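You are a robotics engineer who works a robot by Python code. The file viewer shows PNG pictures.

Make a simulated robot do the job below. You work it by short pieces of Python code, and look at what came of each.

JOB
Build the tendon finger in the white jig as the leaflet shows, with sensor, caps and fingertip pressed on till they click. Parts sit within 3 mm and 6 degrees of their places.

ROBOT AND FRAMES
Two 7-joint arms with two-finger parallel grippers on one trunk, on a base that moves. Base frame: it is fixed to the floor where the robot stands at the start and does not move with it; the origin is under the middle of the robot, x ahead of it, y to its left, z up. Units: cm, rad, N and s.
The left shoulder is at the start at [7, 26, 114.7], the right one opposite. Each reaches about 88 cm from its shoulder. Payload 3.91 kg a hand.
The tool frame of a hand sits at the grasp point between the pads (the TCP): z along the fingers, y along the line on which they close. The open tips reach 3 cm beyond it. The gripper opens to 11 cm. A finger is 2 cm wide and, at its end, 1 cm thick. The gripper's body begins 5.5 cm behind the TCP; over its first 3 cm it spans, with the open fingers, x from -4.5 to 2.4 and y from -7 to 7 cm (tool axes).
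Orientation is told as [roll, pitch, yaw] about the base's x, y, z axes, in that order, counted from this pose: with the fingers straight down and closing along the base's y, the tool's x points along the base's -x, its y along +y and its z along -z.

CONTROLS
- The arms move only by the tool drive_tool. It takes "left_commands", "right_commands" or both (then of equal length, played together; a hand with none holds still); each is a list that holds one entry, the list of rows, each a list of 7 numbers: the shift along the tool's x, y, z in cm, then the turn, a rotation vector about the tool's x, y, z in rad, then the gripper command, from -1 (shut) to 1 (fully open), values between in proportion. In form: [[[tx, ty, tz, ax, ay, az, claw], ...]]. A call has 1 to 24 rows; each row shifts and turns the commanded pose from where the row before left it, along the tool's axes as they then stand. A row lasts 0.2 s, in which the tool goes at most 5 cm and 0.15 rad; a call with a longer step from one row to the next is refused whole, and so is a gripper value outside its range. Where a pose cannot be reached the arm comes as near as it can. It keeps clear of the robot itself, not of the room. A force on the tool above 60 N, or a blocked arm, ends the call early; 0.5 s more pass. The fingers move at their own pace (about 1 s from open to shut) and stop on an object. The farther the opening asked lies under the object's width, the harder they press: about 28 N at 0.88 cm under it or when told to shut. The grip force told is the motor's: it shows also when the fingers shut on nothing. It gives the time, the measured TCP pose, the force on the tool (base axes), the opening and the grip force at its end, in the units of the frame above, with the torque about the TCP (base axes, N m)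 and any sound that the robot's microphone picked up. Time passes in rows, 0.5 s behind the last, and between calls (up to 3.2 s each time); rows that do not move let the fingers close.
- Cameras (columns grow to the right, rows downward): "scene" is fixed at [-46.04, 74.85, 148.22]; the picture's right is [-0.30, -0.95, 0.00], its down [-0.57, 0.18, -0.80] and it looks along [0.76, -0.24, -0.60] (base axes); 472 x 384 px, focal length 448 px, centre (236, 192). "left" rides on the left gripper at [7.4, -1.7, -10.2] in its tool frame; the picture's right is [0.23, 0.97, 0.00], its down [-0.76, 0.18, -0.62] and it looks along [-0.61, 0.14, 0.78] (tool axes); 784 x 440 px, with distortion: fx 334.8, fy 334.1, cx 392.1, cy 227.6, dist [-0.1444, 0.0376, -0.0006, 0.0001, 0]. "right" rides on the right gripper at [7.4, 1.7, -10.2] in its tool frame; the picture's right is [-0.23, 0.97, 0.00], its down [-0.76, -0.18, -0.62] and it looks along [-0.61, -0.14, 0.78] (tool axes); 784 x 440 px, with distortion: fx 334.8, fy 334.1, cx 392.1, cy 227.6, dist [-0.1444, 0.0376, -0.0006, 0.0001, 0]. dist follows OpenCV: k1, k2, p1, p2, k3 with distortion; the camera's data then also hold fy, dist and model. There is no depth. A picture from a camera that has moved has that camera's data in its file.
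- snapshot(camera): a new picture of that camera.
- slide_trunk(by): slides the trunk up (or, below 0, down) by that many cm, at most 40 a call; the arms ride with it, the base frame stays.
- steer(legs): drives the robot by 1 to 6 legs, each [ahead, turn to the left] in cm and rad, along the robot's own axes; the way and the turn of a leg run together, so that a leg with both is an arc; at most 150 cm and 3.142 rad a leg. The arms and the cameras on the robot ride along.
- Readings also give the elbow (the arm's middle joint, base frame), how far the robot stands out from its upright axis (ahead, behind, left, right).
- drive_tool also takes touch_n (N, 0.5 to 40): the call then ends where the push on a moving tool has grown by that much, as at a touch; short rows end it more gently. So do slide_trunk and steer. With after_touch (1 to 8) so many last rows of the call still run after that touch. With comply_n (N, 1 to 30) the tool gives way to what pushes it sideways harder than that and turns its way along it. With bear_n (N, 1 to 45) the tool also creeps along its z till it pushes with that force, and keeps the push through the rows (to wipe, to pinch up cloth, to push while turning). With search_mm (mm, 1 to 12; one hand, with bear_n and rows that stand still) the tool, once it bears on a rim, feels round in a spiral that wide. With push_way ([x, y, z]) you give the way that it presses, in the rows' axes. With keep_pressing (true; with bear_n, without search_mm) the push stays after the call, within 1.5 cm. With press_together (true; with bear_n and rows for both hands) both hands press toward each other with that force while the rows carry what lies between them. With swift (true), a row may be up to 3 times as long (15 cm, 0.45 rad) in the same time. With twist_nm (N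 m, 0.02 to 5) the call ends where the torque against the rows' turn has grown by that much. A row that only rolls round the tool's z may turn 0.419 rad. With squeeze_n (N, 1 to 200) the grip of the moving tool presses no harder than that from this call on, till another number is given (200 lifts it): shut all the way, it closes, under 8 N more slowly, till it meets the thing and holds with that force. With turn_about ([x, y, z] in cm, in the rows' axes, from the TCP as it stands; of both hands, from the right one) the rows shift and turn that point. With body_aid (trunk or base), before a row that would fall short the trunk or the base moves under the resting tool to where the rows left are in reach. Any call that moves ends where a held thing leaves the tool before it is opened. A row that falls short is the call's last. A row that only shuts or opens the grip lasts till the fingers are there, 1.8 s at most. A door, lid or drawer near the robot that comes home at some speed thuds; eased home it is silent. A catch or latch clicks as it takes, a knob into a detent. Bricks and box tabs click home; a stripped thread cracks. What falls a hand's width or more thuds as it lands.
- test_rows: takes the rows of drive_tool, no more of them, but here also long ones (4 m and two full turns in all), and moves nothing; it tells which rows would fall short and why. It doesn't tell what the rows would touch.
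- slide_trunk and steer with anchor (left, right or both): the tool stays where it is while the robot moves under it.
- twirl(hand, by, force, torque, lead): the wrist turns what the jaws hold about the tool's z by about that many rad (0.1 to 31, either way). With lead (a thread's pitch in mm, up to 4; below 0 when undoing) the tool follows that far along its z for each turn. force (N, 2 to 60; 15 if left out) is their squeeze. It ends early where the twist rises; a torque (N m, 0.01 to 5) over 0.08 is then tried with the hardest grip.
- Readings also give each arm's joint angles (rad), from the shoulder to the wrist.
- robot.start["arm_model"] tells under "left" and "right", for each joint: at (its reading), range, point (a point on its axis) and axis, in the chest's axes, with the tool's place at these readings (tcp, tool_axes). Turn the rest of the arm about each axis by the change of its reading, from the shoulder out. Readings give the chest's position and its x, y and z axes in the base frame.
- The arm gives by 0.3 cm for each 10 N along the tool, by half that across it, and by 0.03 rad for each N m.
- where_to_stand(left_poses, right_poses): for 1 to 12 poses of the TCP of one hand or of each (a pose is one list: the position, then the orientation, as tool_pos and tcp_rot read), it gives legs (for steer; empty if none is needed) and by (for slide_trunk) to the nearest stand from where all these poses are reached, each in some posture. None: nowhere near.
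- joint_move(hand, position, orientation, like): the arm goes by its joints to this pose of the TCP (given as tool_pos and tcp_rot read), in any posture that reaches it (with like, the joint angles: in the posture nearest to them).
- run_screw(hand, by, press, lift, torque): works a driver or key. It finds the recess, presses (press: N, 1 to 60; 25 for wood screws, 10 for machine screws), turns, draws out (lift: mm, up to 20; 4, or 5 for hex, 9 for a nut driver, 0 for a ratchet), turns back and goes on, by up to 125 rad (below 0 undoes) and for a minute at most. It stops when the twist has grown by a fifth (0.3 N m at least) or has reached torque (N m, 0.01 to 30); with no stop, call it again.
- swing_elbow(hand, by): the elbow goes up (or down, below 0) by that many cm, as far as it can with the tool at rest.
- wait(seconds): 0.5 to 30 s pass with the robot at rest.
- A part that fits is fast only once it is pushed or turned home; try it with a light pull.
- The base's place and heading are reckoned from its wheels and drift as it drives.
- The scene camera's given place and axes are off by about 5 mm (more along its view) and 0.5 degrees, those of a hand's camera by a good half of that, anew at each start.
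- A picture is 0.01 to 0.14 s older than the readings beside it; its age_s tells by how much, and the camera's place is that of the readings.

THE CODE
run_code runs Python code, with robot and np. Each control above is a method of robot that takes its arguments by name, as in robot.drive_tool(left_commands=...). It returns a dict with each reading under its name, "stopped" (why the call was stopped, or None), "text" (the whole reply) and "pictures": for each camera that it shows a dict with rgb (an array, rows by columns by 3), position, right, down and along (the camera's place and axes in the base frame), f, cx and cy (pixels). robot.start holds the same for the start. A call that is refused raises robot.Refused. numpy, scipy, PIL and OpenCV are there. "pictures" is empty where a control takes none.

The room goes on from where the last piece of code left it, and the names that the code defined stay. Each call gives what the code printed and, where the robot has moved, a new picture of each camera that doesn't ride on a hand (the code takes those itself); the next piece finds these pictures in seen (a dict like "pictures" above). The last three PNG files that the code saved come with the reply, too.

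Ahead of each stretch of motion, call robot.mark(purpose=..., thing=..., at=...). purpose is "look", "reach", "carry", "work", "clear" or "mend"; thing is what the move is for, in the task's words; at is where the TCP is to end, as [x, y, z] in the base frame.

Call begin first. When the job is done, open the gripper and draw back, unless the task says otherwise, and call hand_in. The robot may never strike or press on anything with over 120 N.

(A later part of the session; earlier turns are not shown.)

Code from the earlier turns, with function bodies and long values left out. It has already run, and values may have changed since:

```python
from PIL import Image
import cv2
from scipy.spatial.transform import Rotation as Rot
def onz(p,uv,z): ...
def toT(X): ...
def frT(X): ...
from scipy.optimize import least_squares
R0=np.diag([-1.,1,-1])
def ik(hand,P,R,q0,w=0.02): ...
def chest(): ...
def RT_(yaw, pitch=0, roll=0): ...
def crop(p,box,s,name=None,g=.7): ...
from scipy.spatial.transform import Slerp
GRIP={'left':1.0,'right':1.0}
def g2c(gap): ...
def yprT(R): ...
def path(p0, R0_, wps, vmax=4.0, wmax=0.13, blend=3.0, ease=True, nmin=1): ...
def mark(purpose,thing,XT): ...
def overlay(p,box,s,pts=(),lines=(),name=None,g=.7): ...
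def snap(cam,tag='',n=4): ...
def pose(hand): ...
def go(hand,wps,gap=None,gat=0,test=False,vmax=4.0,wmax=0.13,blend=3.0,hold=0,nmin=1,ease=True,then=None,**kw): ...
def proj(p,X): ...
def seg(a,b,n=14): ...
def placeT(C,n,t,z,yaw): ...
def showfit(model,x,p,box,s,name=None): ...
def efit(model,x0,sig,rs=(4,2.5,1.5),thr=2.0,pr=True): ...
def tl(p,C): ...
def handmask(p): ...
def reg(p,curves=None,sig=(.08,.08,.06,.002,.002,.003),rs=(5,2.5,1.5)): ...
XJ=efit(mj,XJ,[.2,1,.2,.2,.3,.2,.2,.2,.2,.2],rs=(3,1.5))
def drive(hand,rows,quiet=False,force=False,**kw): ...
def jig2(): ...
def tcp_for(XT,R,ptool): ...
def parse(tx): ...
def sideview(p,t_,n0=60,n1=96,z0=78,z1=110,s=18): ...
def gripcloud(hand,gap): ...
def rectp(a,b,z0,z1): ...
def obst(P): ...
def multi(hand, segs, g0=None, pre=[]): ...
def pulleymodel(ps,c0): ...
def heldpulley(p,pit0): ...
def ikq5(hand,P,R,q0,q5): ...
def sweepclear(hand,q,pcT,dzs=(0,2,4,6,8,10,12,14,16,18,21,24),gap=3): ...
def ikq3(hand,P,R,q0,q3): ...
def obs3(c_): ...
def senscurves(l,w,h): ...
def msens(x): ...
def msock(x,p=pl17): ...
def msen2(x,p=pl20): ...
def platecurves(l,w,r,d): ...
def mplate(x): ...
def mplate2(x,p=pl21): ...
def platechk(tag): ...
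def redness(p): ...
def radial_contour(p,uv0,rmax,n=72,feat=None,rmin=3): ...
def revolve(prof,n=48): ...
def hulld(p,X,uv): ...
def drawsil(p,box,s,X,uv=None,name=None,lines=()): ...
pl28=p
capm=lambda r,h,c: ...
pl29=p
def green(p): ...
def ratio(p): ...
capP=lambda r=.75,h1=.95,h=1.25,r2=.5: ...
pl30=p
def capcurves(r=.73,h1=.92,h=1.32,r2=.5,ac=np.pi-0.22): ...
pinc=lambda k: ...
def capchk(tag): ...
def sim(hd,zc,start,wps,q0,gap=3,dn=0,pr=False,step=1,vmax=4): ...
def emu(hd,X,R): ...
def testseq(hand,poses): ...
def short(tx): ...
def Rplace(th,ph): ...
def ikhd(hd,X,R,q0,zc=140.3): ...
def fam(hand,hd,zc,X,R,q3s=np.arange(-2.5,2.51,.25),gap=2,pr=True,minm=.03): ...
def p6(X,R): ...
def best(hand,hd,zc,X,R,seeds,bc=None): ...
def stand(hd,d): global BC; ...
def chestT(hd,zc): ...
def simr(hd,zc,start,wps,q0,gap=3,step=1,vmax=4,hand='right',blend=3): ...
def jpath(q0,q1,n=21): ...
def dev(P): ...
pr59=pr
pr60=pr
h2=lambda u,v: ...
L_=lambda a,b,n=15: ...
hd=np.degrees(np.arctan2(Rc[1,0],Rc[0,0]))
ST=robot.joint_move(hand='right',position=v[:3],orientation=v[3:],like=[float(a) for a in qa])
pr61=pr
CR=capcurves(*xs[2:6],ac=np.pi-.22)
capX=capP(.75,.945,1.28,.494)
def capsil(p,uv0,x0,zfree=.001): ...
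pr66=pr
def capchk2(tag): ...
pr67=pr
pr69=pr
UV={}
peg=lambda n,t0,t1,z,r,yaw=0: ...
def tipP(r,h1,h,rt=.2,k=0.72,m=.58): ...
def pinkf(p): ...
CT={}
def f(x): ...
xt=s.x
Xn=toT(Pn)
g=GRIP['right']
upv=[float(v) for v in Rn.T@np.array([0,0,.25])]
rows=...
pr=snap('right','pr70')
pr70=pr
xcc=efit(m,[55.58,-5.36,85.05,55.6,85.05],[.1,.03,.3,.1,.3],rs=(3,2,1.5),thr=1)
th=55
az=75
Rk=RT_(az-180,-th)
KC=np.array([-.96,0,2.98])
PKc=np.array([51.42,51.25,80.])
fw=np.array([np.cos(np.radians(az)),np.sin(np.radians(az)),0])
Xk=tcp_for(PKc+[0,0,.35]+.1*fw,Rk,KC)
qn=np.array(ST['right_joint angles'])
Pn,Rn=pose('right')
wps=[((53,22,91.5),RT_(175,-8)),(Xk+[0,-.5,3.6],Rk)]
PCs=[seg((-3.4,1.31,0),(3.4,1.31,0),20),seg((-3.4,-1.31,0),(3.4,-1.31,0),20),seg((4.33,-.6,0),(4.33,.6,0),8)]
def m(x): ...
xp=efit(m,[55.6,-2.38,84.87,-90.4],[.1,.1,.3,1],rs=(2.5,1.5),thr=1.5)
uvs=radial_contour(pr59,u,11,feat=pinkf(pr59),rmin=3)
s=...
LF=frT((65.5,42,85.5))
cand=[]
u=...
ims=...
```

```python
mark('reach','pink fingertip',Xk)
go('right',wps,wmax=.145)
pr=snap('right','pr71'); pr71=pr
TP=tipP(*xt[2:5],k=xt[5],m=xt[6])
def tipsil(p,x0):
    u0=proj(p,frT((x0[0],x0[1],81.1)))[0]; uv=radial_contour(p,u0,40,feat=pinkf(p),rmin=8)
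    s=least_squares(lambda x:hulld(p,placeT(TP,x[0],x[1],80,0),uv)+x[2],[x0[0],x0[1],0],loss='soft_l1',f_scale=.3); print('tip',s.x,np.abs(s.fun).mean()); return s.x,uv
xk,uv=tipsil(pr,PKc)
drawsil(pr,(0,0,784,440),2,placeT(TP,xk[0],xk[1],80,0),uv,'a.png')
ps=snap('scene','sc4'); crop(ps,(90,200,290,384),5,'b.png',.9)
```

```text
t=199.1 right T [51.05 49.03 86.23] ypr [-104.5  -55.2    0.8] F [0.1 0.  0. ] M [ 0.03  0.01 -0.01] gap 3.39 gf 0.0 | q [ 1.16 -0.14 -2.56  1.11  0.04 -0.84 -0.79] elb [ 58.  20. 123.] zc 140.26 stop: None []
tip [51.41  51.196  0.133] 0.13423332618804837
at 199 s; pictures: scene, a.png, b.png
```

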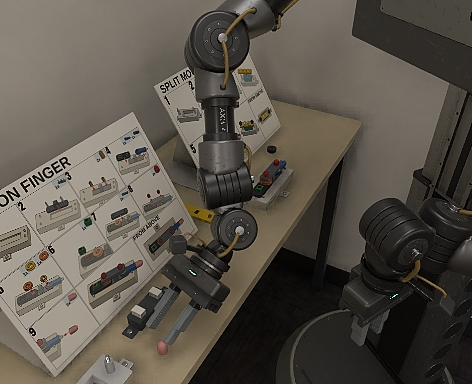

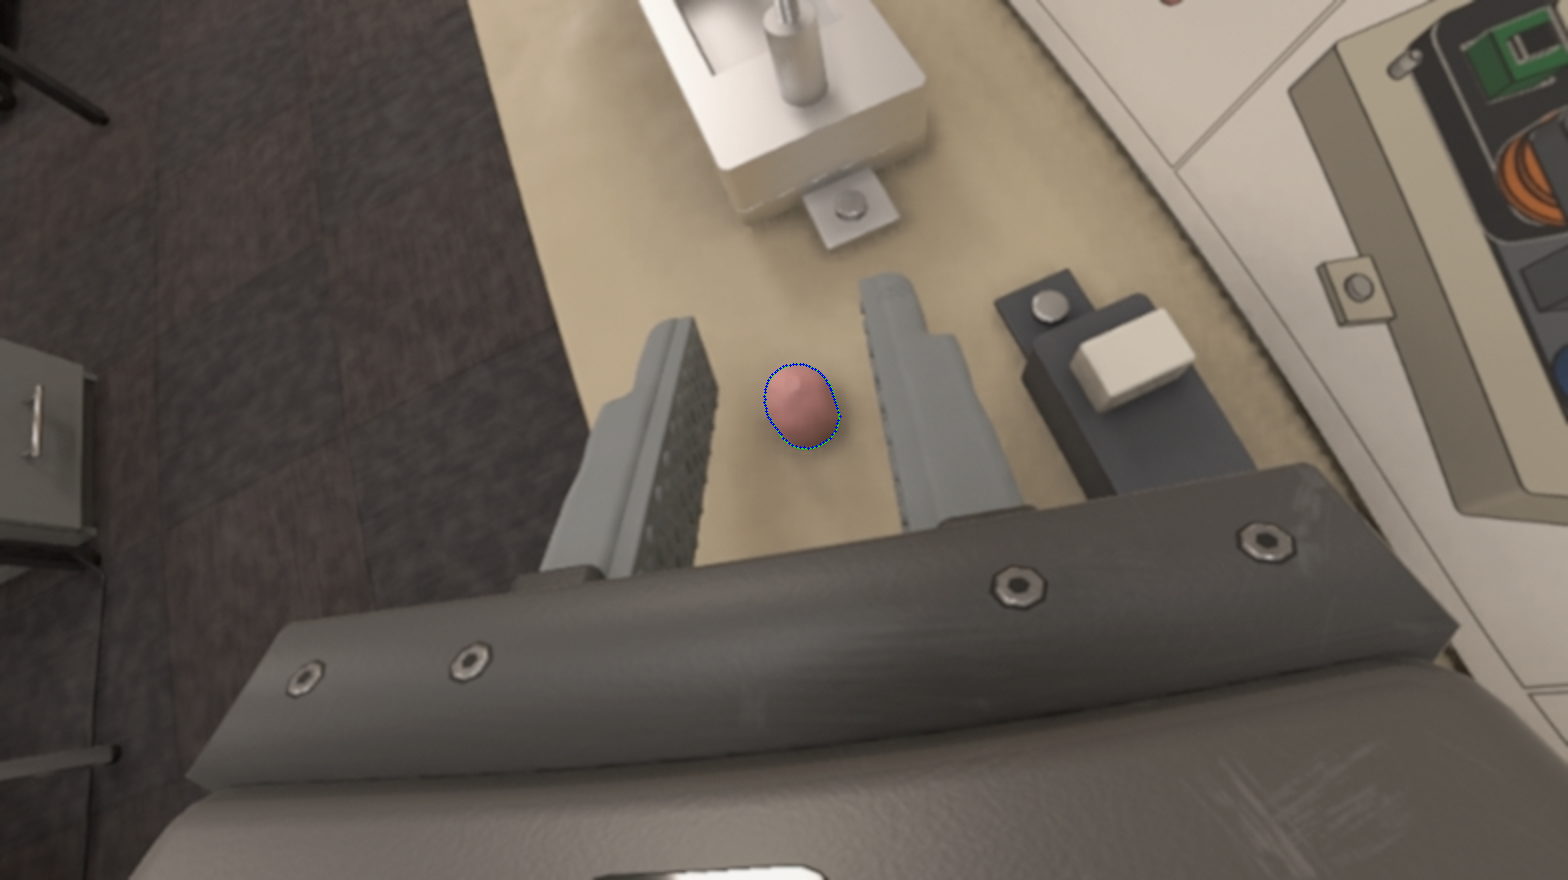

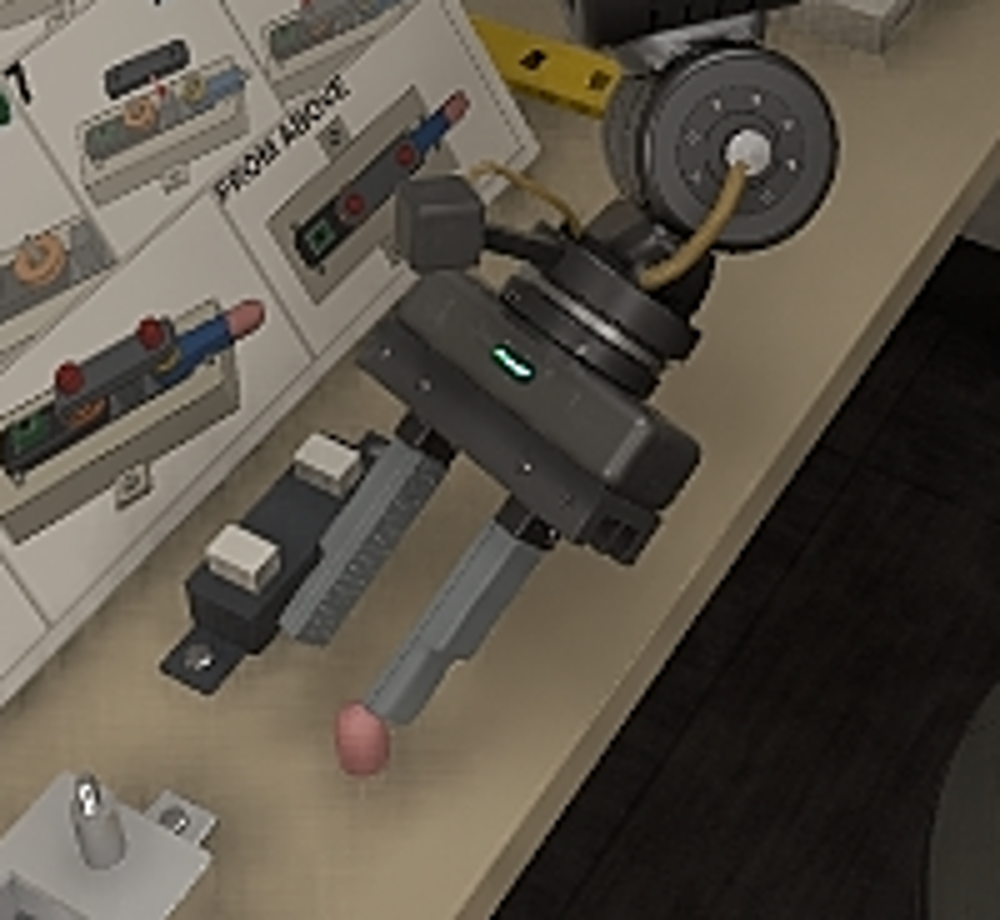

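```python
az=76; Rk=RT_(az-180,-55); fw=np.array([np.cos(np.radians(az)),np.sin(np.radians(az)),0])
Xk=tcp_for(np.array([xk[0],xk[1],80.3])+.15*fw,Rk,KC); print(Xk)
go('right',[(Xk,Rk)],vmax=1.3,touch_n=6)
pr=snap('right','pr72'); pr72=pr
xk2,uv=tipsil(pr,xk); K_w=toT(tl(pr,KC)); dK=K_w-[xk2[0],xk2[1],80]; print('corner',dK,'fw',dK@fw,'side',dK@[-fw[1],fw[0],0])
drawsil(pr,(290,90,500,260),6,placeT(TP,xk2[0],xk2[1],80,0),uv,'a.png')
ps=snap('scene','sc4'); crop(ps,(110,260,230,384),8,'b.png',.9)
```

```text
[50.989 49.507 82.796]
t=200.9 right T [51.01 49.5  82.6 ] ypr [-104.2  -54.8    0. ] F [-0.8 -0.8 -0.6] M [ 0.01  0.01 -0.05] gap 3.39 gf 0.0 | q [ 1.02 -0.13 -2.5   0.9   0.12 -0.71 -0.94] elb [ 56.  18. 119.] zc 140.31 stop: None []
tip [51.425 51.168  0.424] 0.32178273914659444
corner [0.053 0.158 0.093] fw 0.16637943273126465 side -0.012849355136522599
at 201 s; pictures: scene, a.png, b.png
```

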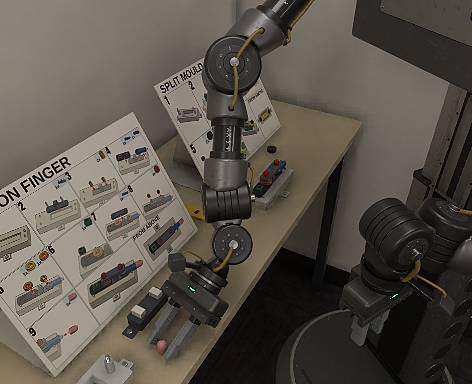

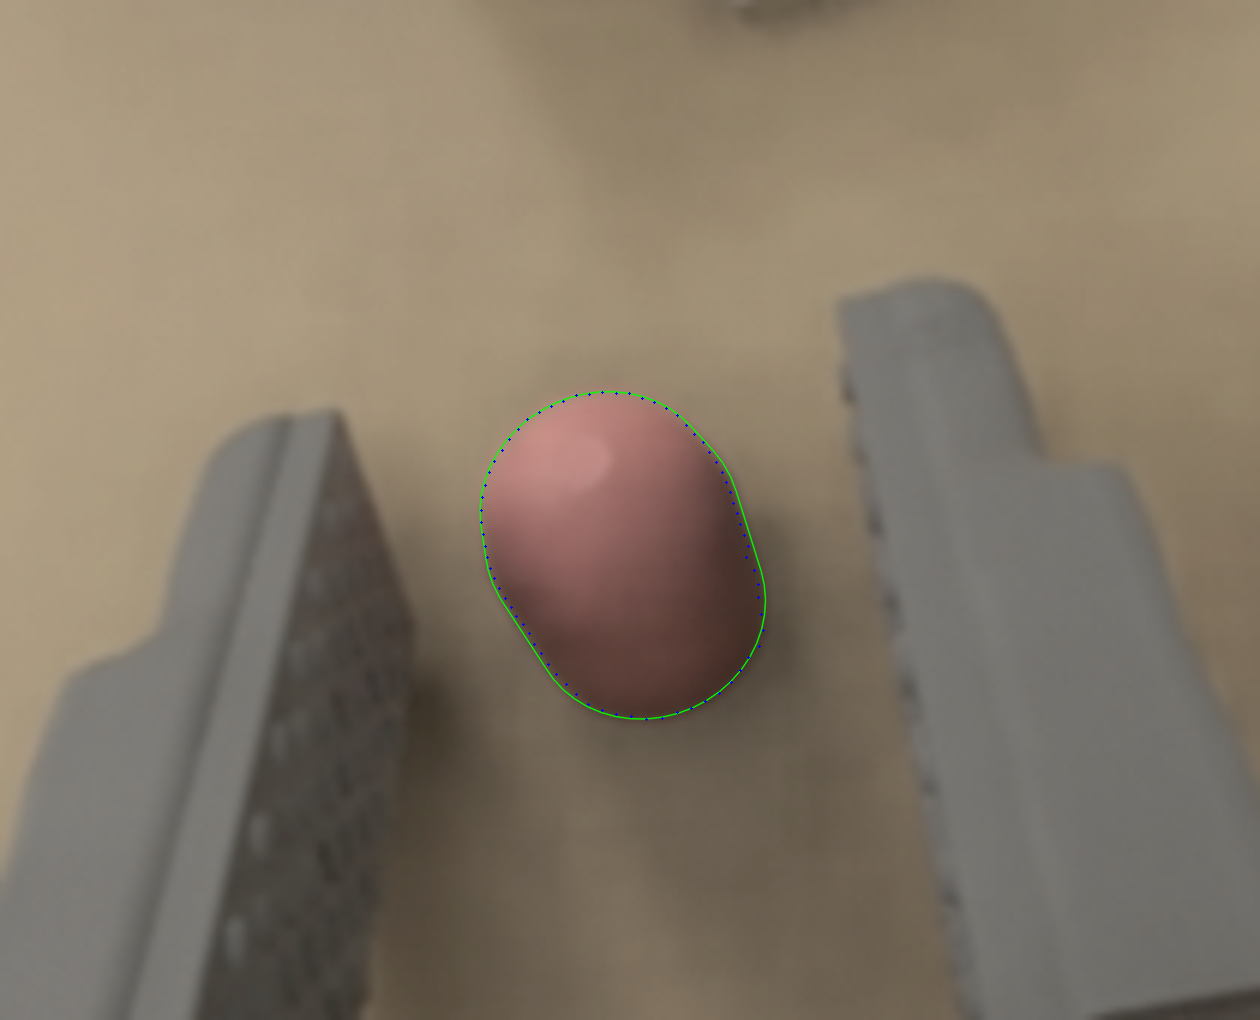

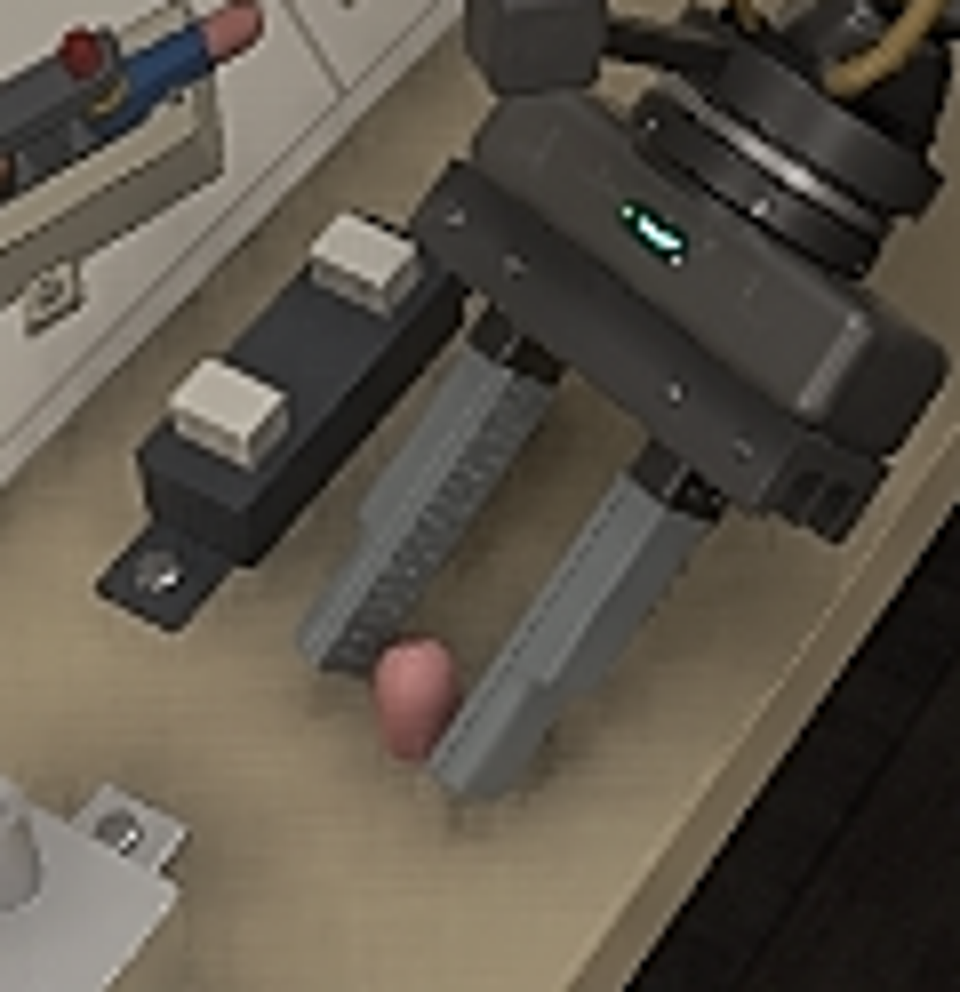

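```python
Pn,Rn=pose('right'); upv=[float(v) for v in Rn.T@np.array([0,0,.14])]
drive('right',[upv+[0,0,0,g2c(2.6)],[0,0,0,0,0,0,g2c(0.6)]])
pr=snap('right','pr73'); pr73=pr
Pn,Rn=pose('right'); ypr=yprT(Rn); b0=Rn.T@(frT((xk2[0],xk2[1],80))-Pn); print(b0,ypr,'corner z',toT(tl(pr,KC))[2])
def heldtip(p,x):
    Rq=R0@Rot.from_euler('zyx',[0,x[3],x[4]],degrees=True).as_matrix(); return tl(p,TP@Rq.T+x[:3])
x0=np.array([b0[0],0,b0[2],ypr[1],0])
u0=proj(pr,heldtip(pr,x0).mean(0))[0]; uv=radial_contour(pr,u0,36,feat=pinkf(pr),rmin=8)
drawsil(pr,(330,120,460,230),9,heldtip(pr,x0),uv,'a.png')
```

```text
t=201.8 right T [51.01 49.52 82.87] ypr [-104.3  -54.8    0. ] F [-0.4  0.1  0. ] M [-0.04 -0.01  0.02] gap 1.68 gf 27.5 | q [ 1.01 -0.12 -2.47  0.91  0.13 -0.71 -0.98] elb [ 56.  18. 118.] zc 140.26 stop: None []
[-1.369 -0.008  3.039] [-104.314  -54.799    0.037] corner z 80.36784090621161
at 202 s; pictures: scene, a.png
```

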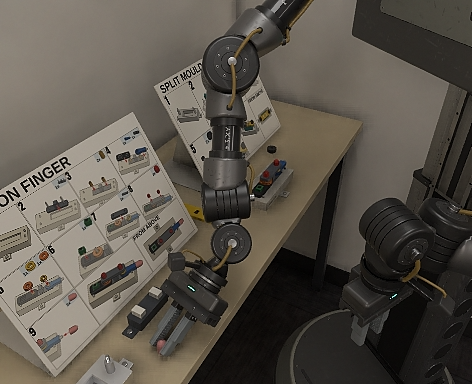

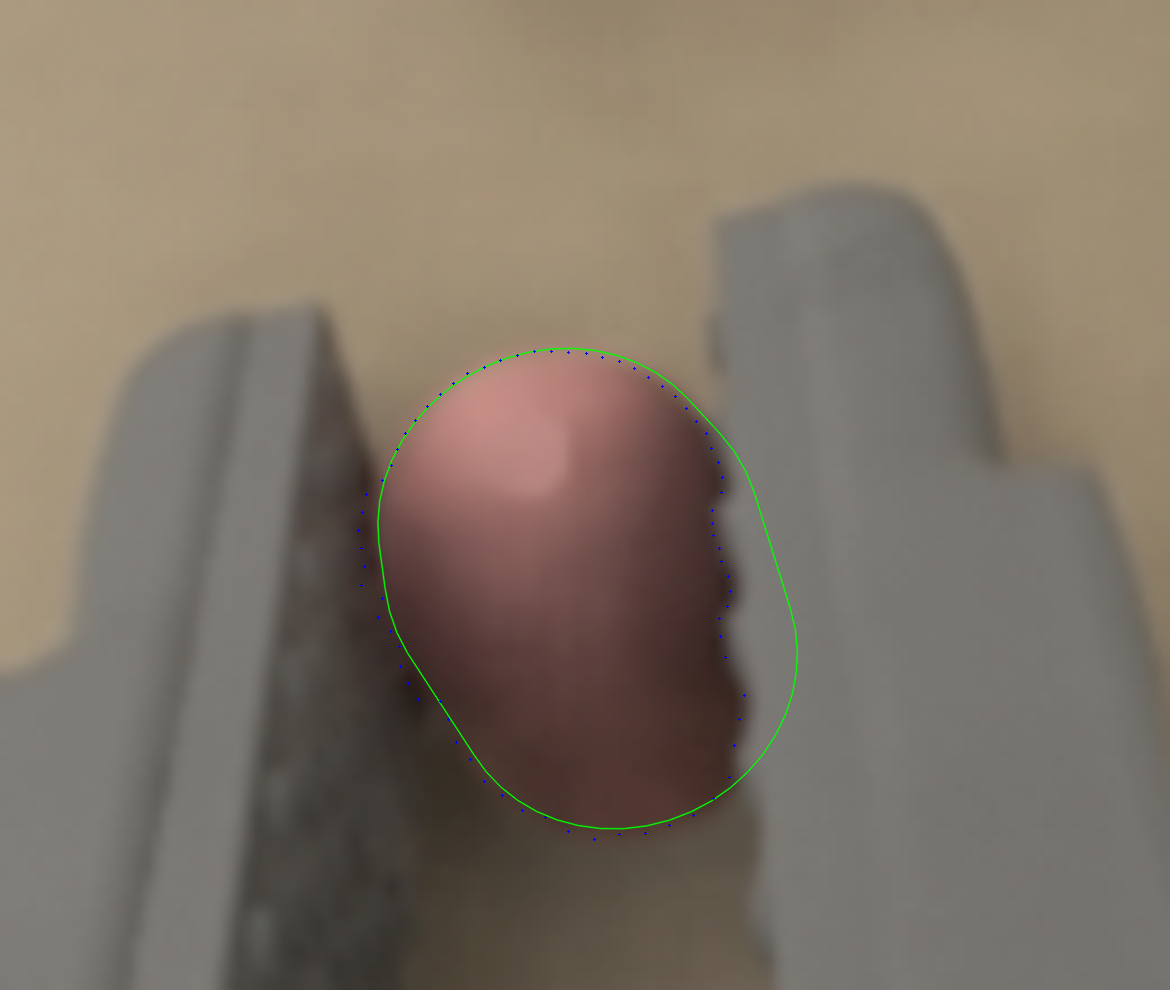

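```python
ptip=np.array([-1.37,0,3.04]); thk=54.8
def linkc(x,zt=83.4):
    # x: n of axis at the end face, t of end face, yaw, half width ; local x points along +t
    return [placeT(C,x[0],x[1],zt,x[2]) for C in (seg((.2,x[3],0),(1.2,x[3],0),12),seg((.2,-x[3],0),(1.2,-x[3],0),12),seg((0,-.8,0),(0,.8,0),12),seg((1.3,x[3],0),(2.8,x[3],0),12),seg((1.3,-x[3],0),(2.8,-x[3],0),12))]
for q_ in (pr67,pr69,pr70):
    xl=efit(lambda x:[(q_,C) for C in linkc(x)],[55.56,-10.38,89.7,.9],[.2,.2,2,.05],rs=(3,2,1.5))
xpeg=xl.copy()
Rl=RT_(89.7,90-thk); Pn,Rn=pose('right'); Xn=toT(Pn); qn=np.array(ST['right_joint angles'])
Xh=tcp_for((55.56,-14.2,85.0),Rl,ptip); print(Xh)
rv=Rot.from_matrix(Rn.T@Rl).as_rotvec(); print(rv,np.linalg.norm(rv))
if rv[2]<0: rv=rv*(1-2*np.pi/np.linalg.norm(rv))
Ri=lambda f:Rn@Rot.from_rotvec(rv*f).as_matrix()
wps=[(Xn+[0,-.3,3],Ri(.02)),((52,40,90.5),Ri(.2)),((53.5,15,91.3),Ri(.54)),((55,-11,91.3),Ri(.89)),(Xh,Rl)]
q=simr(hd,140.3,(Xn,Rn),wps+[(tcp_for((55.56,-10.3,82.87),Rl,ptip),None)],qn,step=2,blend=2,gap=1.8)
go('right',wps,wmax=.149,vmax=4.5,blend=2,test=True)
```

```text
fit [ 55.491 -10.424  90.034   0.915] n 58/60 med 0.23 px
fit [ 55.48  -10.41   89.525   0.913] n 57/60 med 0.18 px
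fit [ 55.591 -10.365  90.37    0.915] n 58/60 med 0.23 px
[ 55.545 -17.072  86.694]
[-0.503 -0.258  2.914] 2.9687393357678076
[51.  49.5 82.9] [-104.  -55.    0.] e0.0 [ 1.01 -0.12 -2.47  0.92  0.13 -0.71 -0.98] [ 57.  18. 119.] [(5.6, 'flange', 'table'), (7.9, 'j6', 'table')]
[51.2 47.7 86.6] [-119.  -53.  -10.] e0.0 [ 1.1  -0.02 -2.36  1.19  0.1  -0.86 -0.93] [ 61.  18. 121.] [(9.4, 'flange', 'table'), (9.7, 'fing', 'leaf1')]
[51.6 43.3 88.8] [-139.  -48.  -24.] e0.0 [ 1.1   0.12 -2.27  1.44  0.13 -1.02 -0.83] [ 65.  15. 122.] [(10.3, 'fing', 'leaf1'), (11.5, 'body', 'leaf1')]
[52.1 38.4 90.5] [-156.  -40.  -33.] e0.0 [ 1.08  0.24 -2.21  1.65  0.19 -1.14 -0.74] [ 68.  12. 121.] [(10.6, 'fing', 'leaf1'), (12.0, 'body', 'leaf1')]
[52.5 32.2 90.7] [-169.  -31.  -38.] e0.0 [ 1.07  0.33 -2.31  1.82  0.42 -1.23 -0.66] [ 70.   9. 121.] [(10.4, 'fing', 'leaf1'), (10.7, 'elbow', 'leaf2')]
[52.8 26.  90.9] [180. -21. -41.] e0.0 [ 1.06  0.35 -2.52  1.95  0.9  -1.29 -0.73] [ 71.   7. 121.] [(10.1, 'elbow', 'leaf2'), (10.3, 'fing', 'leaf1')]
[53.2 19.8 91.1] [169. -10. -41.] e0.0 [ 0.83  0.49 -2.4   2.07  1.42 -1.18 -1.16] [ 70.  -1. 115.] [(7.4, 'elbow', 'leaf2'), (10.5, 'fing', 'leaf1')]
[53.6 13.5 91.3] [159.  -0. -39.] e0.0 [ 0.61  0.67 -2.21  2.19  1.42 -1.05 -1.15] [ 70. -10. 114.] [(7.5, 'elbow', 'leaf2'), (9.8, 'fore', 'leaf2')]
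[54.   7.2 91.3] [149.   9. -36.] e0.0 [ 0.55  0.81 -2.28  2.27  1.4  -0.92 -0.89] [ 72. -15. 115.] [(7.1, 'elbow', 'leaf2'), (9.7, 'fore', 'leaf2')]
[54.3  0.9 91.3] [137.  18. -31.] e0.0 [ 0.52  0.94 -2.39  2.29  1.33 -0.75 -0.56] [ 73. -20. 118.] [(7.9, 'elbow', 'leaf2'), (10.7, 'fore', 'leaf2')]
[54.7 -5.4 91.3] [124.  26. -23.] e0.0 [ 0.5   1.07 -2.5   2.27  1.25 -0.56 -0.21] [ 74. -24. 122.] [(9.9, 'elbow', 'leaf2'), (12.1, 'fing', 'leaf2')]
[ 55.  -11.5  90.8] [109.  32. -14.] e0.0 [ 0.44  1.19 -2.52  2.18  1.16 -0.37  0.15] [ 74. -27. 125.] [(11.4, 'fing', 'leaf2'), (11.9, 'body', 'leaf2')]
[ 55.5 -16.1  87.3] [93. 35. -2.] e0.0 [ 0.36  1.17 -2.51  1.95  1.14 -0.22  0.57] [ 73. -28. 124.] [(9.3, 'body', 'leaf2'), (9.4, 'fing', 'leaf2')]
[ 55.5 -13.2  84.6] [90. 35.  0.] e0.0 [ 0.39  1.1  -2.48  1.89  1.08 -0.28  0.68] [ 73. -26. 122.] [(7.8, 'body', 'leaf2'), (8.5, 'fing', 'leaf2')]
22 every row is in reach
at 202 s; pictures: scene
```

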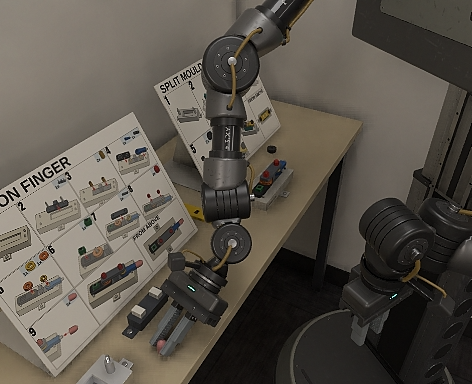

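```python
Rm=RT_(168,-8,-22)
sl1=Slerp([0,1],Rot.from_matrix([Rn,Rm])); sl2=Slerp([0,1],Rot.from_matrix([Rm,Rl]))
wps=[(Xn+[0,-.3,3],sl1(.03).as_matrix()),((52,40,90.3),sl1(.38).as_matrix()),((54,15,91.2),Rm),((55.3,-11,91.2),sl2(.77).as_matrix()),(Xh,Rl)]
q=simr(hd,140.3,(Xn,Rn),wps,qn,step=3,blend=2,gap=1.8)
r=go('right',wps,wmax=.149,vmax=4.5,blend=2,test=True)
n_=len(path(Pn,Rn,[(frT(a),b) for a,b in wps],4.5,.149,2))
assert n_<=24
mark('carry','pink fingertip',tcp_for((55.56,-10.4,82.87),Rl,ptip))
go('right',wps,wmax=.149,vmax=4.5,blend=2)
pr=snap('right','pr74'); pr74=pr
drawsil(pr,(250,60,550,300),5,heldtip(pr,x0),None,'a.png',lines=peg(55.58,-10.38,-11.4,82.87,.4)+jig2())
ps=snap('scene','sc5'); crop(ps,(210,60,360,220),7,'b.png',.9)
```

```text
[51.  49.5 82.9] [-104.  -55.    0.] e0.0 [ 1.01 -0.12 -2.47  0.92  0.13 -0.71 -0.98] [ 57.  18. 119.] [(5.6, 'flange', 'table'), (7.9, 'j6', 'table')]
[51.4 45.4 87.7] [-126.  -49.  -13.] e0.0 [ 1.1   0.05 -2.24  1.32 -0.02 -0.96 -0.87] [ 63.  17. 121.] [(9.9, 'fing', 'leaf1'), (11.1, 'flange', 'table')]
[52.1 38.2 90.4] [-151.  -38.  -22.] e0.0 [ 0.97  0.28 -1.89  1.64 -0.25 -1.19 -0.69] [ 68.  10. 119.] [(10.3, 'fing', 'leaf1'), (11.2, 'elbow', 'leaf2')]
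[53.  28.1 90.7] [-170.  -25.  -25.] e0.0 [ 0.64  0.5  -1.48  1.92 -0.41 -1.36 -0.58] [ 68.  -2. 113.] [(8.7, 'elbow', 'leaf2'), (9.9, 'fing', 'leaf1')]
[53.8 18.  91.1] [173. -12. -23.] e0.0 [ 0.    0.51 -0.72  2.14 -0.47 -1.43 -0.8 ] [ 58. -18. 106.] [(10.6, 'fing', 'leaf1'), (12.0, 'elbow', 'leaf2')]
[54.3  8.9 91.2] [156.   1. -23.] e0.3 [-0.44 -0.35  0.07  2.29  0.69 -1.42 -2.76] [ 26. -12. 107.] [(13.0, 'fing', 'leaf2'), (13.7, 'cam', 'leaf2')]
[54.7  0.2 91.2] [138.  14. -21.] e1.4 [-0.46 -0.13  0.08  2.37  1.42 -1.72 -2.95] [ 31. -18. 105.] [(12.3, 'fing', 'leaf2'), (13.6, 'cam', 'leaf2')]
[55.2 -8.6 91.2] [118.  26. -14.] e2.6 [-0.47 -0.23  0.5   2.34  1.42 -1.96 -2.95] [ 29. -17. 106.] [(11.8, 'fing', 'leaf2'), (12.6, 'body', 'leaf2')]
[ 55.5 -15.9  87.5] [94. 34. -2.] e4.1 [ 0.44 -0.3   2.22  2.05  0.03 -1.96 -2.87] [ 45.   6. 106.] [(8.4, 'fing', 'leaf2'), (9.0, 'body', 'leaf2')]
[ 55.5 -17.1  86.7] [90. 35.  0.] e4.2 [ 0.43 -0.25  2.25  2.    0.   -1.96 -2.82] [ 46.   5. 106.] [(8.2, 'fing', 'leaf2'), (8.5, 'body', 'leaf2')]
22 right hand would fall short: row 14, 15, 17, 20, 21, 22 (row 14: joint 5, 7 at its end (1 is at the shoulder); short by 2.2 cm and 0.105 rad; another posture of the arm reaches the last pose; with body_aid the robot looks for a place from which the rows are in reach)
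Traceback (most recent call last):
  File "code148", line 9, in <module>
    go('right',wps,wmax=.149,vmax=4.5,blend=2)
    ~~^^^^^^^^^^^^^^^^^^^^^^^^^^^^^^^^^^^^^^^^
  File "code22", line 34, in go
    return drive(hand,rows,**kw)
  File "code54", line 6, in drive
    if 'every row is in reach' not in tx: raise RuntimeError('not run: '+tx)
                                          ^^^^^^^^^^^^^^^^^^^^^^^^^^^^^^^^^^
RuntimeError: not run: right hand would fall short: row 14, 15, 17, 20, 21, 22 (row 14: joint 5, 7 at its end (1 is at the shoulder); short by 2.2 cm and 0.105 rad; another posture of the arm reaches the last pose; with body_aid the robot looks for a place from which the rows are in reach)
at 202 s; pictures: scene
```

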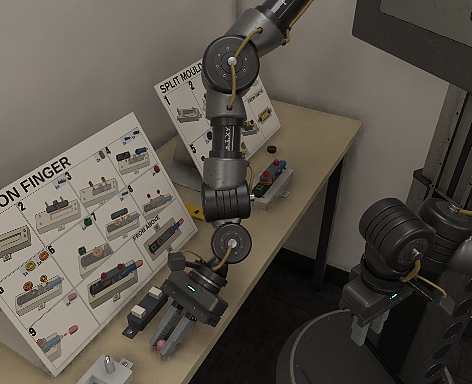

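```python
def simq(start,wps,q0,vmax=4.5,wmax=.149,blend=2):
    pcb,Rcb=chest(); q=np.array(q0,float); Q=[];E=[]
    for P_,R_ in path(frT(start[0]),start[1],[(frT(a),b) for a,b in wps],vmax,wmax,blend):
        q,e=ik('right',Rcb.T@(P_-pcb),Rcb.T@R_,q,w=.3); Q.append(q); E.append(e)
    return np.array(Q),np.array(E)
WP={}
for pt,rl in ((-3,-40),(-3,-48),(-3,-56),(5,-30),(5,-40),(5,-48),(12,-25),(12,-35),(12,-45),(-12,-45)):
    Rm=RT_(165,pt,rl); sl1=Slerp([0,1],Rot.from_matrix([Rn,Rm])); sl2=Slerp([0,1],Rot.from_matrix([Rm,Rl]))
    w=[(Xn+[0,-.3,3],sl1(.03).as_matrix()),((52,40,90.3),sl1(.38).as_matrix()),((54.5,15,91.2),Rm),((55.3,-11,91.2),sl2(.77).as_matrix()),(Xh,Rl)]; WP[pt,rl]=w
    Q,E=simq((Xn,Rn),w,qn); print(pt,rl,'e%.1f'%E.max(),'q3',Q[:,2].min().round(2),Q[:,2].max().round(2),'q5',Q[:,4].min().round(2),Q[:,4].max().round(2),'travel',np.abs(np.diff(Q,axis=0)).sum().round(1),Q[-1].round(2),end=' ')
    go('right',w,wmax=.149,vmax=4.5,blend=2,test=True)
```

```text
-3 -40 e0.0 q3 -2.52 -2.21 q5 0.1 1.42 travel 9.7 [ 0.34  1.17 -2.51  1.91  1.14 -0.19  0.65] 22 every row is in reach
-3 -48 e0.0 q3 -2.52 -2.31 q5 0.12 1.42 travel 9.7 [ 0.34  1.17 -2.51  1.91  1.14 -0.19  0.65] 22 every row is in reach
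-3 -56 e0.0 q3 -2.52 -2.2 q5 0.12 1.42 travel 9.6 [ 0.31  1.18 -2.47  1.91  1.12 -0.19  0.64] 22 every row is in reach
5 -30 e0.0 q3 -2.43 -1.83 q5 -0.15 0.92 travel 9.4 [-0.01  1.27 -1.99  1.93  0.92 -0.14  0.59] 22 every row is in reach
5 -40 e0.0 q3 -2.52 -2.17 q5 0.1 1.14 travel 8.3 [ 0.34  1.17 -2.51  1.91  1.14 -0.19  0.65] 22 every row is in reach
5 -48 e0.0 q3 -2.52 -2.29 q5 0.12 1.36 travel 8.5 [ 0.34  1.17 -2.51  1.91  1.14 -0.19  0.65] 22 every row is in reach
12 -25 e0.0 q3 -2.42 -1.68 q5 -0.49 0.87 travel 10.2 [-0.11  1.28 -1.86  1.93  0.87 -0.13  0.58] 22 every row is in reach
12 -35 e0.0 q3 -2.43 -2.03 q5 -0.02 1.0 travel 8.4 [ 0.15  1.24 -2.22  1.92  1.   -0.16  0.61] 22 every row is in reach
12 -45 e0.0 q3 -2.52 -2.22 q5 0.11 1.14 travel 7.9 [ 0.34  1.17 -2.51  1.91  1.14 -0.19  0.65] 22 every row is in reach
-12 -45 e0.0 q3 -2.52 -1.9 q5 0.11 1.42 travel 11.9 [ 0.18  1.23 -2.26  1.92  1.02 -0.16  0.62] 22 every row is in reach
at 202 s; pictures: scene
```

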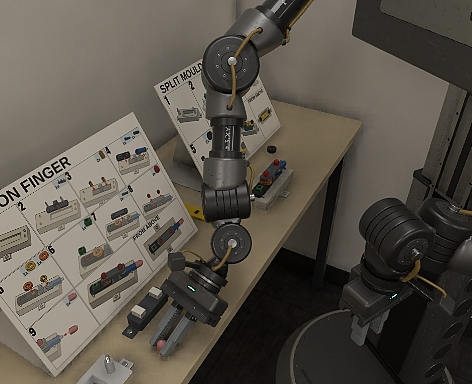

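```python
wps=WP[12,-35]
q=simr(hd,140.3,(Xn,Rn),wps,qn,step=3,blend=2,gap=1.8)
mark('carry','pink fingertip',tcp_for((55.56,-10.4,82.87),Rl,ptip))
go('right',wps,wmax=.149,vmax=4.5,blend=2)
pr=snap('right','pr74'); pr74=pr
drawsil(pr,(250,60,550,300),5,heldtip(pr,x0),None,'a.png',lines=peg(55.58,-10.38,-11.4,82.87,.4)+jig2())
ps=snap('scene','sc5'); crop(ps,(210,60,360,220),7,'b.png',.9)
```

```text
[51.  49.5 82.9] [-104.  -55.    0.] e0.0 [ 1.01 -0.12 -2.47  0.92  0.13 -0.71 -0.98] [ 57.  18. 119.] [(5.6, 'flange', 'table'), (7.9, 'j6', 'table')]
[51.4 45.9 87.4] [-128.  -49.  -17.] e0.0 [ 1.11  0.05 -2.29  1.3   0.06 -0.88 -0.87] [ 63.  17. 122.] [(10.0, 'fing', 'leaf1'), (10.8, 'body', 'leaf1')]
[52.  39.9 90.1] [-151.  -36.  -31.] e0.0 [ 1.08  0.26 -2.1   1.61 -0.01 -1.   -0.67] [ 68.  11. 121.] [(10.5, 'fing', 'leaf1'), (11.4, 'body', 'leaf1')]
[52.8 31.6 90.6] [-168.  -20.  -37.] e0.0 [ 1.    0.47 -2.04  1.86  0.05 -1.04 -0.49] [ 72.   4. 120.] [(8.7, 'elbow', 'leaf2'), (10.2, 'cam', 'leaf1')]
[53.7 22.9 90.9] [178.  -3. -38.] e0.0 [ 0.9   0.69 -2.03  2.05  0.2  -0.99 -0.36] [ 75.  -5. 120.] [(7.6, 'elbow', 'leaf2'), (10.1, 'fing', 'leaf1')]
[54.5 13.9 91.2] [163.  13. -35.] e0.0 [ 0.77  0.92 -2.06  2.18  0.37 -0.83 -0.24] [ 76. -14. 121.] [(9.2, 'elbow', 'leaf2'), (9.9, 'cam', 'leaf2')]
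[54.8  3.7 91.2] [143.  24. -28.] e0.0 [ 0.54  1.11 -2.09  2.25  0.67 -0.66 -0.19] [ 75. -23. 123.] [(10.9, 'cam', 'leaf2'), (12.0, 'elbow', 'leaf2')]
[55.2 -6.7 91.2] [120.  32. -17.] e0.0 [ 0.35  1.26 -2.17  2.22  0.85 -0.41  0.06] [ 73. -29. 126.] [(11.7, 'fing', 'leaf2'), (11.8, 'body', 'leaf2')]
[ 55.5 -15.7  87.7] [94. 35. -3.] e0.0 [ 0.18  1.25 -2.22  1.98  0.99 -0.18  0.52] [ 72. -31. 126.] [(9.4, 'body', 'leaf2'), (9.6, 'fing', 'leaf2')]
[ 55.5 -17.1  86.7] [90. 35.  0.] e0.0 [ 0.15  1.24 -2.22  1.92  1.01 -0.16  0.61] [ 72. -31. 125.] [(8.9, 'body', 'leaf2'), (9.1, 'fing', 'leaf2')]
t=206.6 right T [ 55.9  -17.16  86.77] ypr [89.9 35.   0.1] F [-0.4  0.7  0.6] M [0.   0.   0.01] gap 1.68 gf 28.1 | q [-0.03  1.28 -1.96  1.93  0.89 -0.13  0.59] elb [ 71. -33. 127.] zc 140.35 stop: None []
at 207 s; pictures: scene, a.png, b.png
```

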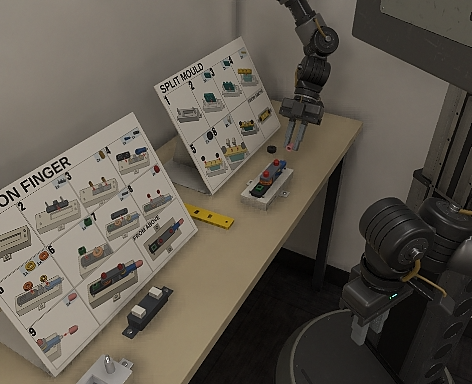

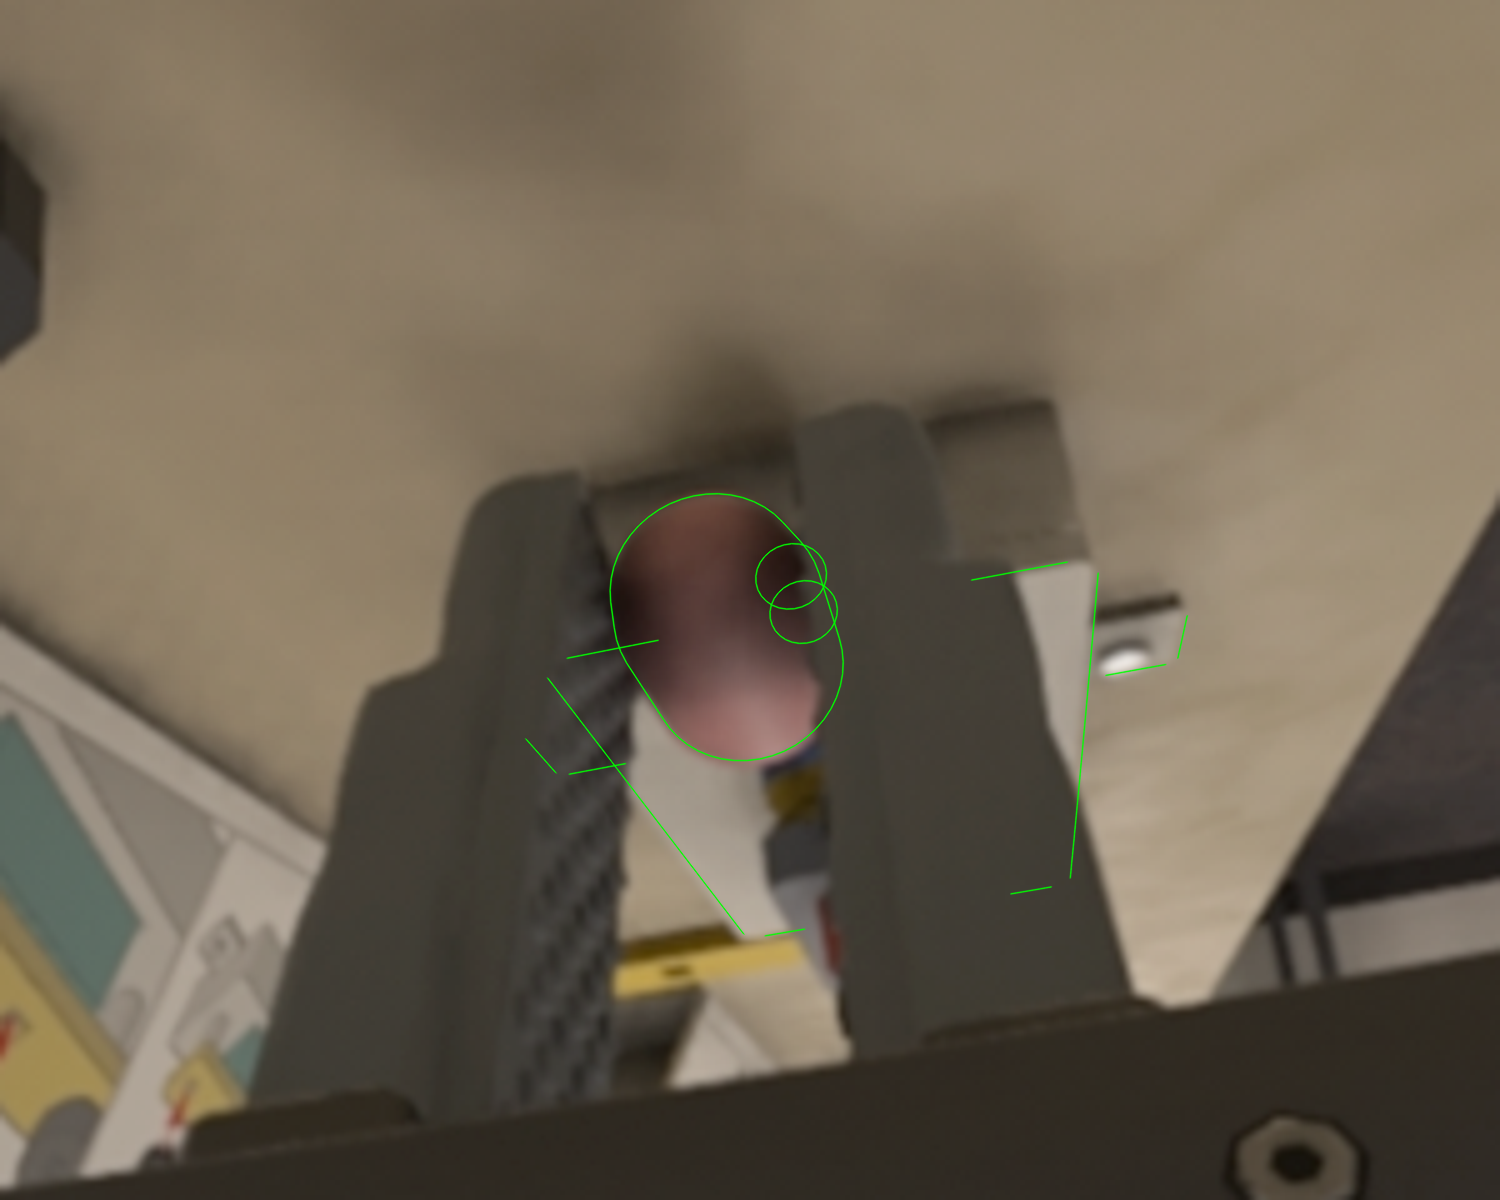

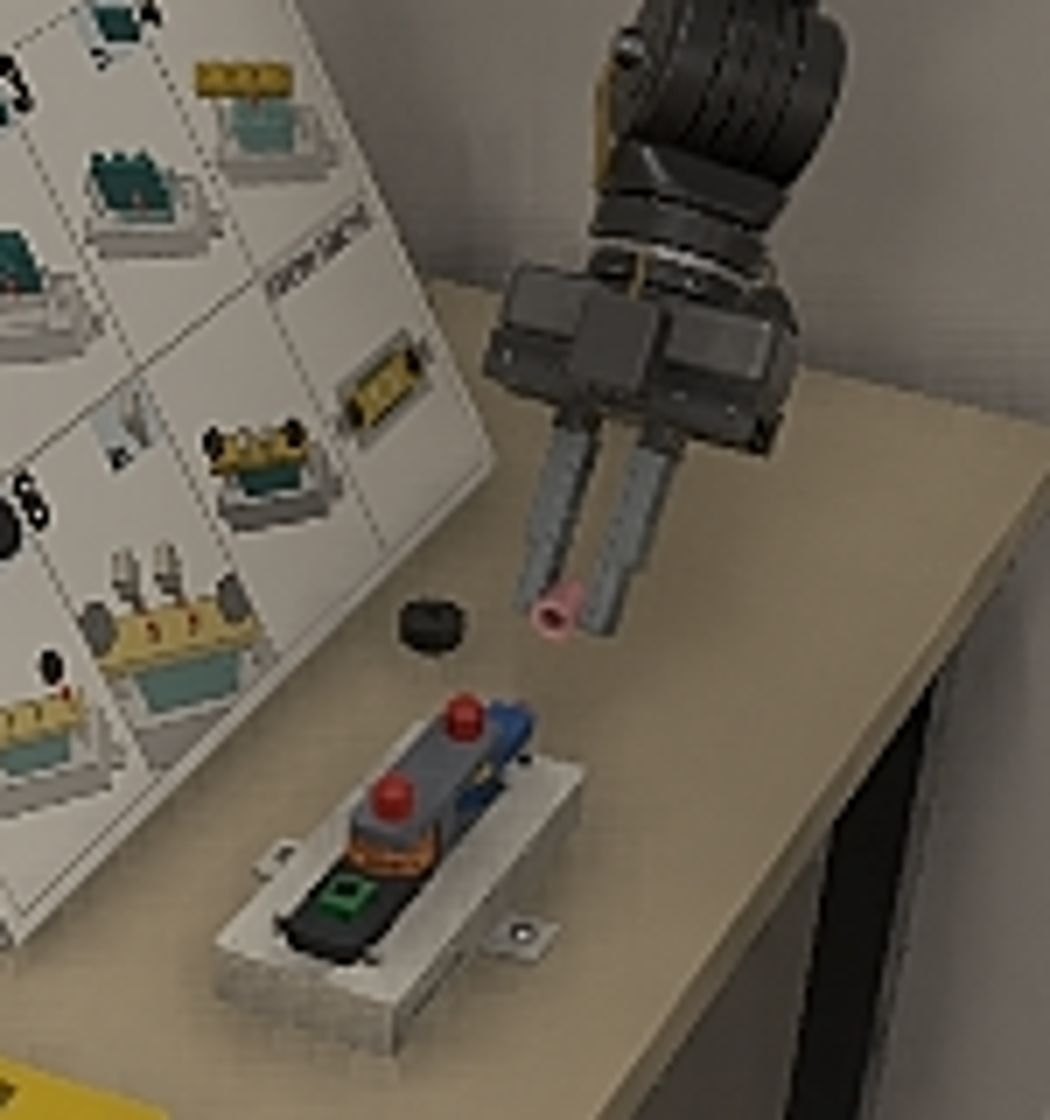

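```python
def masktip(p):
    m_=handmask(p); q_=proj(p,heldtip(p,x0)); c_=q_.mean(0); cv2.fillConvexPoly(m_,cv2.convexHull((c_+(q_-c_)*1.15).astype(np.int32)),1)
def jig3():
    n,yaw,z,W,te,zt,Wt,t1,t2,tl_=XJ; P_=lambda C:placeT(C,n,0,0,yaw); C=[]
    for s in (1,-1):
        C+=[seg((s*W,tl_-.5,z),(s*W,te+.5,z),60),seg((s*Wt,t1-.2,zt),(s*Wt,t2+.2,zt),8),seg((s*(Wt-.2),t2,zt),(s*(Wt-1.3),t2,zt),10),seg((s*(W-.4),te,z),(s*1.2,te,z),24)]
    return [P_(c_) for c_ in C]
masktip(pr74); raw=toT(pr74['tp']); reg(pr74,jig3(),sig=(.1,.1,.07,.002,.002,.004),rs=(4,2.5,1.5)); print('raw',raw,'rim',toT(tl(pr74,ptip)))
def endface(x):
    n,t,zt,zb,w=x; return [L_((n-w+.1,t,zt),(n-.45,t,zt),6),L_((n-w,t+.1,zt),(n-w,t+2.5,zt),16),L_((n+w,t+.1,zt),(n+w,t+2.5,zt),16),L_((n-w,t+.1,zb),(n-w,t+1.1,zb),10),L_((n-w,t,zb+.1),(n-w,t,zt-.1),8)]
xe=efit(lambda x:[(pr59,C) for C in endface(x)],[55.58,-10.36,83.4,82.35,.91],[.02,.03,.2,.2,.005],rs=(2.5,1.5),thr=1)
a=overlay(pr59,(362,168,432,223),14,lines=endface(xe)+peg(xe[0],xe[1],xe[1]-1,(xe[2]+xe[3])/2,.4),g=.6)
Image.fromarray(a).save('a.png')
for k in ('pr30','pr31','pr32','pr33'): print(k,toT(globals()[k]['tp']),yprT(globals()[k]['tR']))
Image.fromarray(np.hstack([crop(globals()[k],(290,0,500,260),4,g=.7) for k in ('pr30','pr31')])).save('b.png')
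```

```text
fit [-0.056  0.059 -0.017 -0.     0.001  0.005] n 68/70 med 0.14 px
reg pr74 [ 55.895 -17.075  86.757] [90.194 35.051  0.099]
raw [ 55.896 -17.157  86.774] rim [ 55.88  -14.208  85.055]
fit [ 55.586 -10.374  83.27   82.34    0.909] n 55/56 med 0.15 px
pr30 [55.762 -5.225 87.586] [89.557 -0.301 -0.096]
pr31 [55.627 -5.352 85.783] [89.459 -0.08  -0.06 ]
pr32 [ 65.397 -39.406  86.24 ] [48.205 -0.013 -0.213]
pr33 [ 65.451 -39.385  83.089] [48.088 -0.011 -0.007]
at 207 s; pictures: a.png, b.png
```

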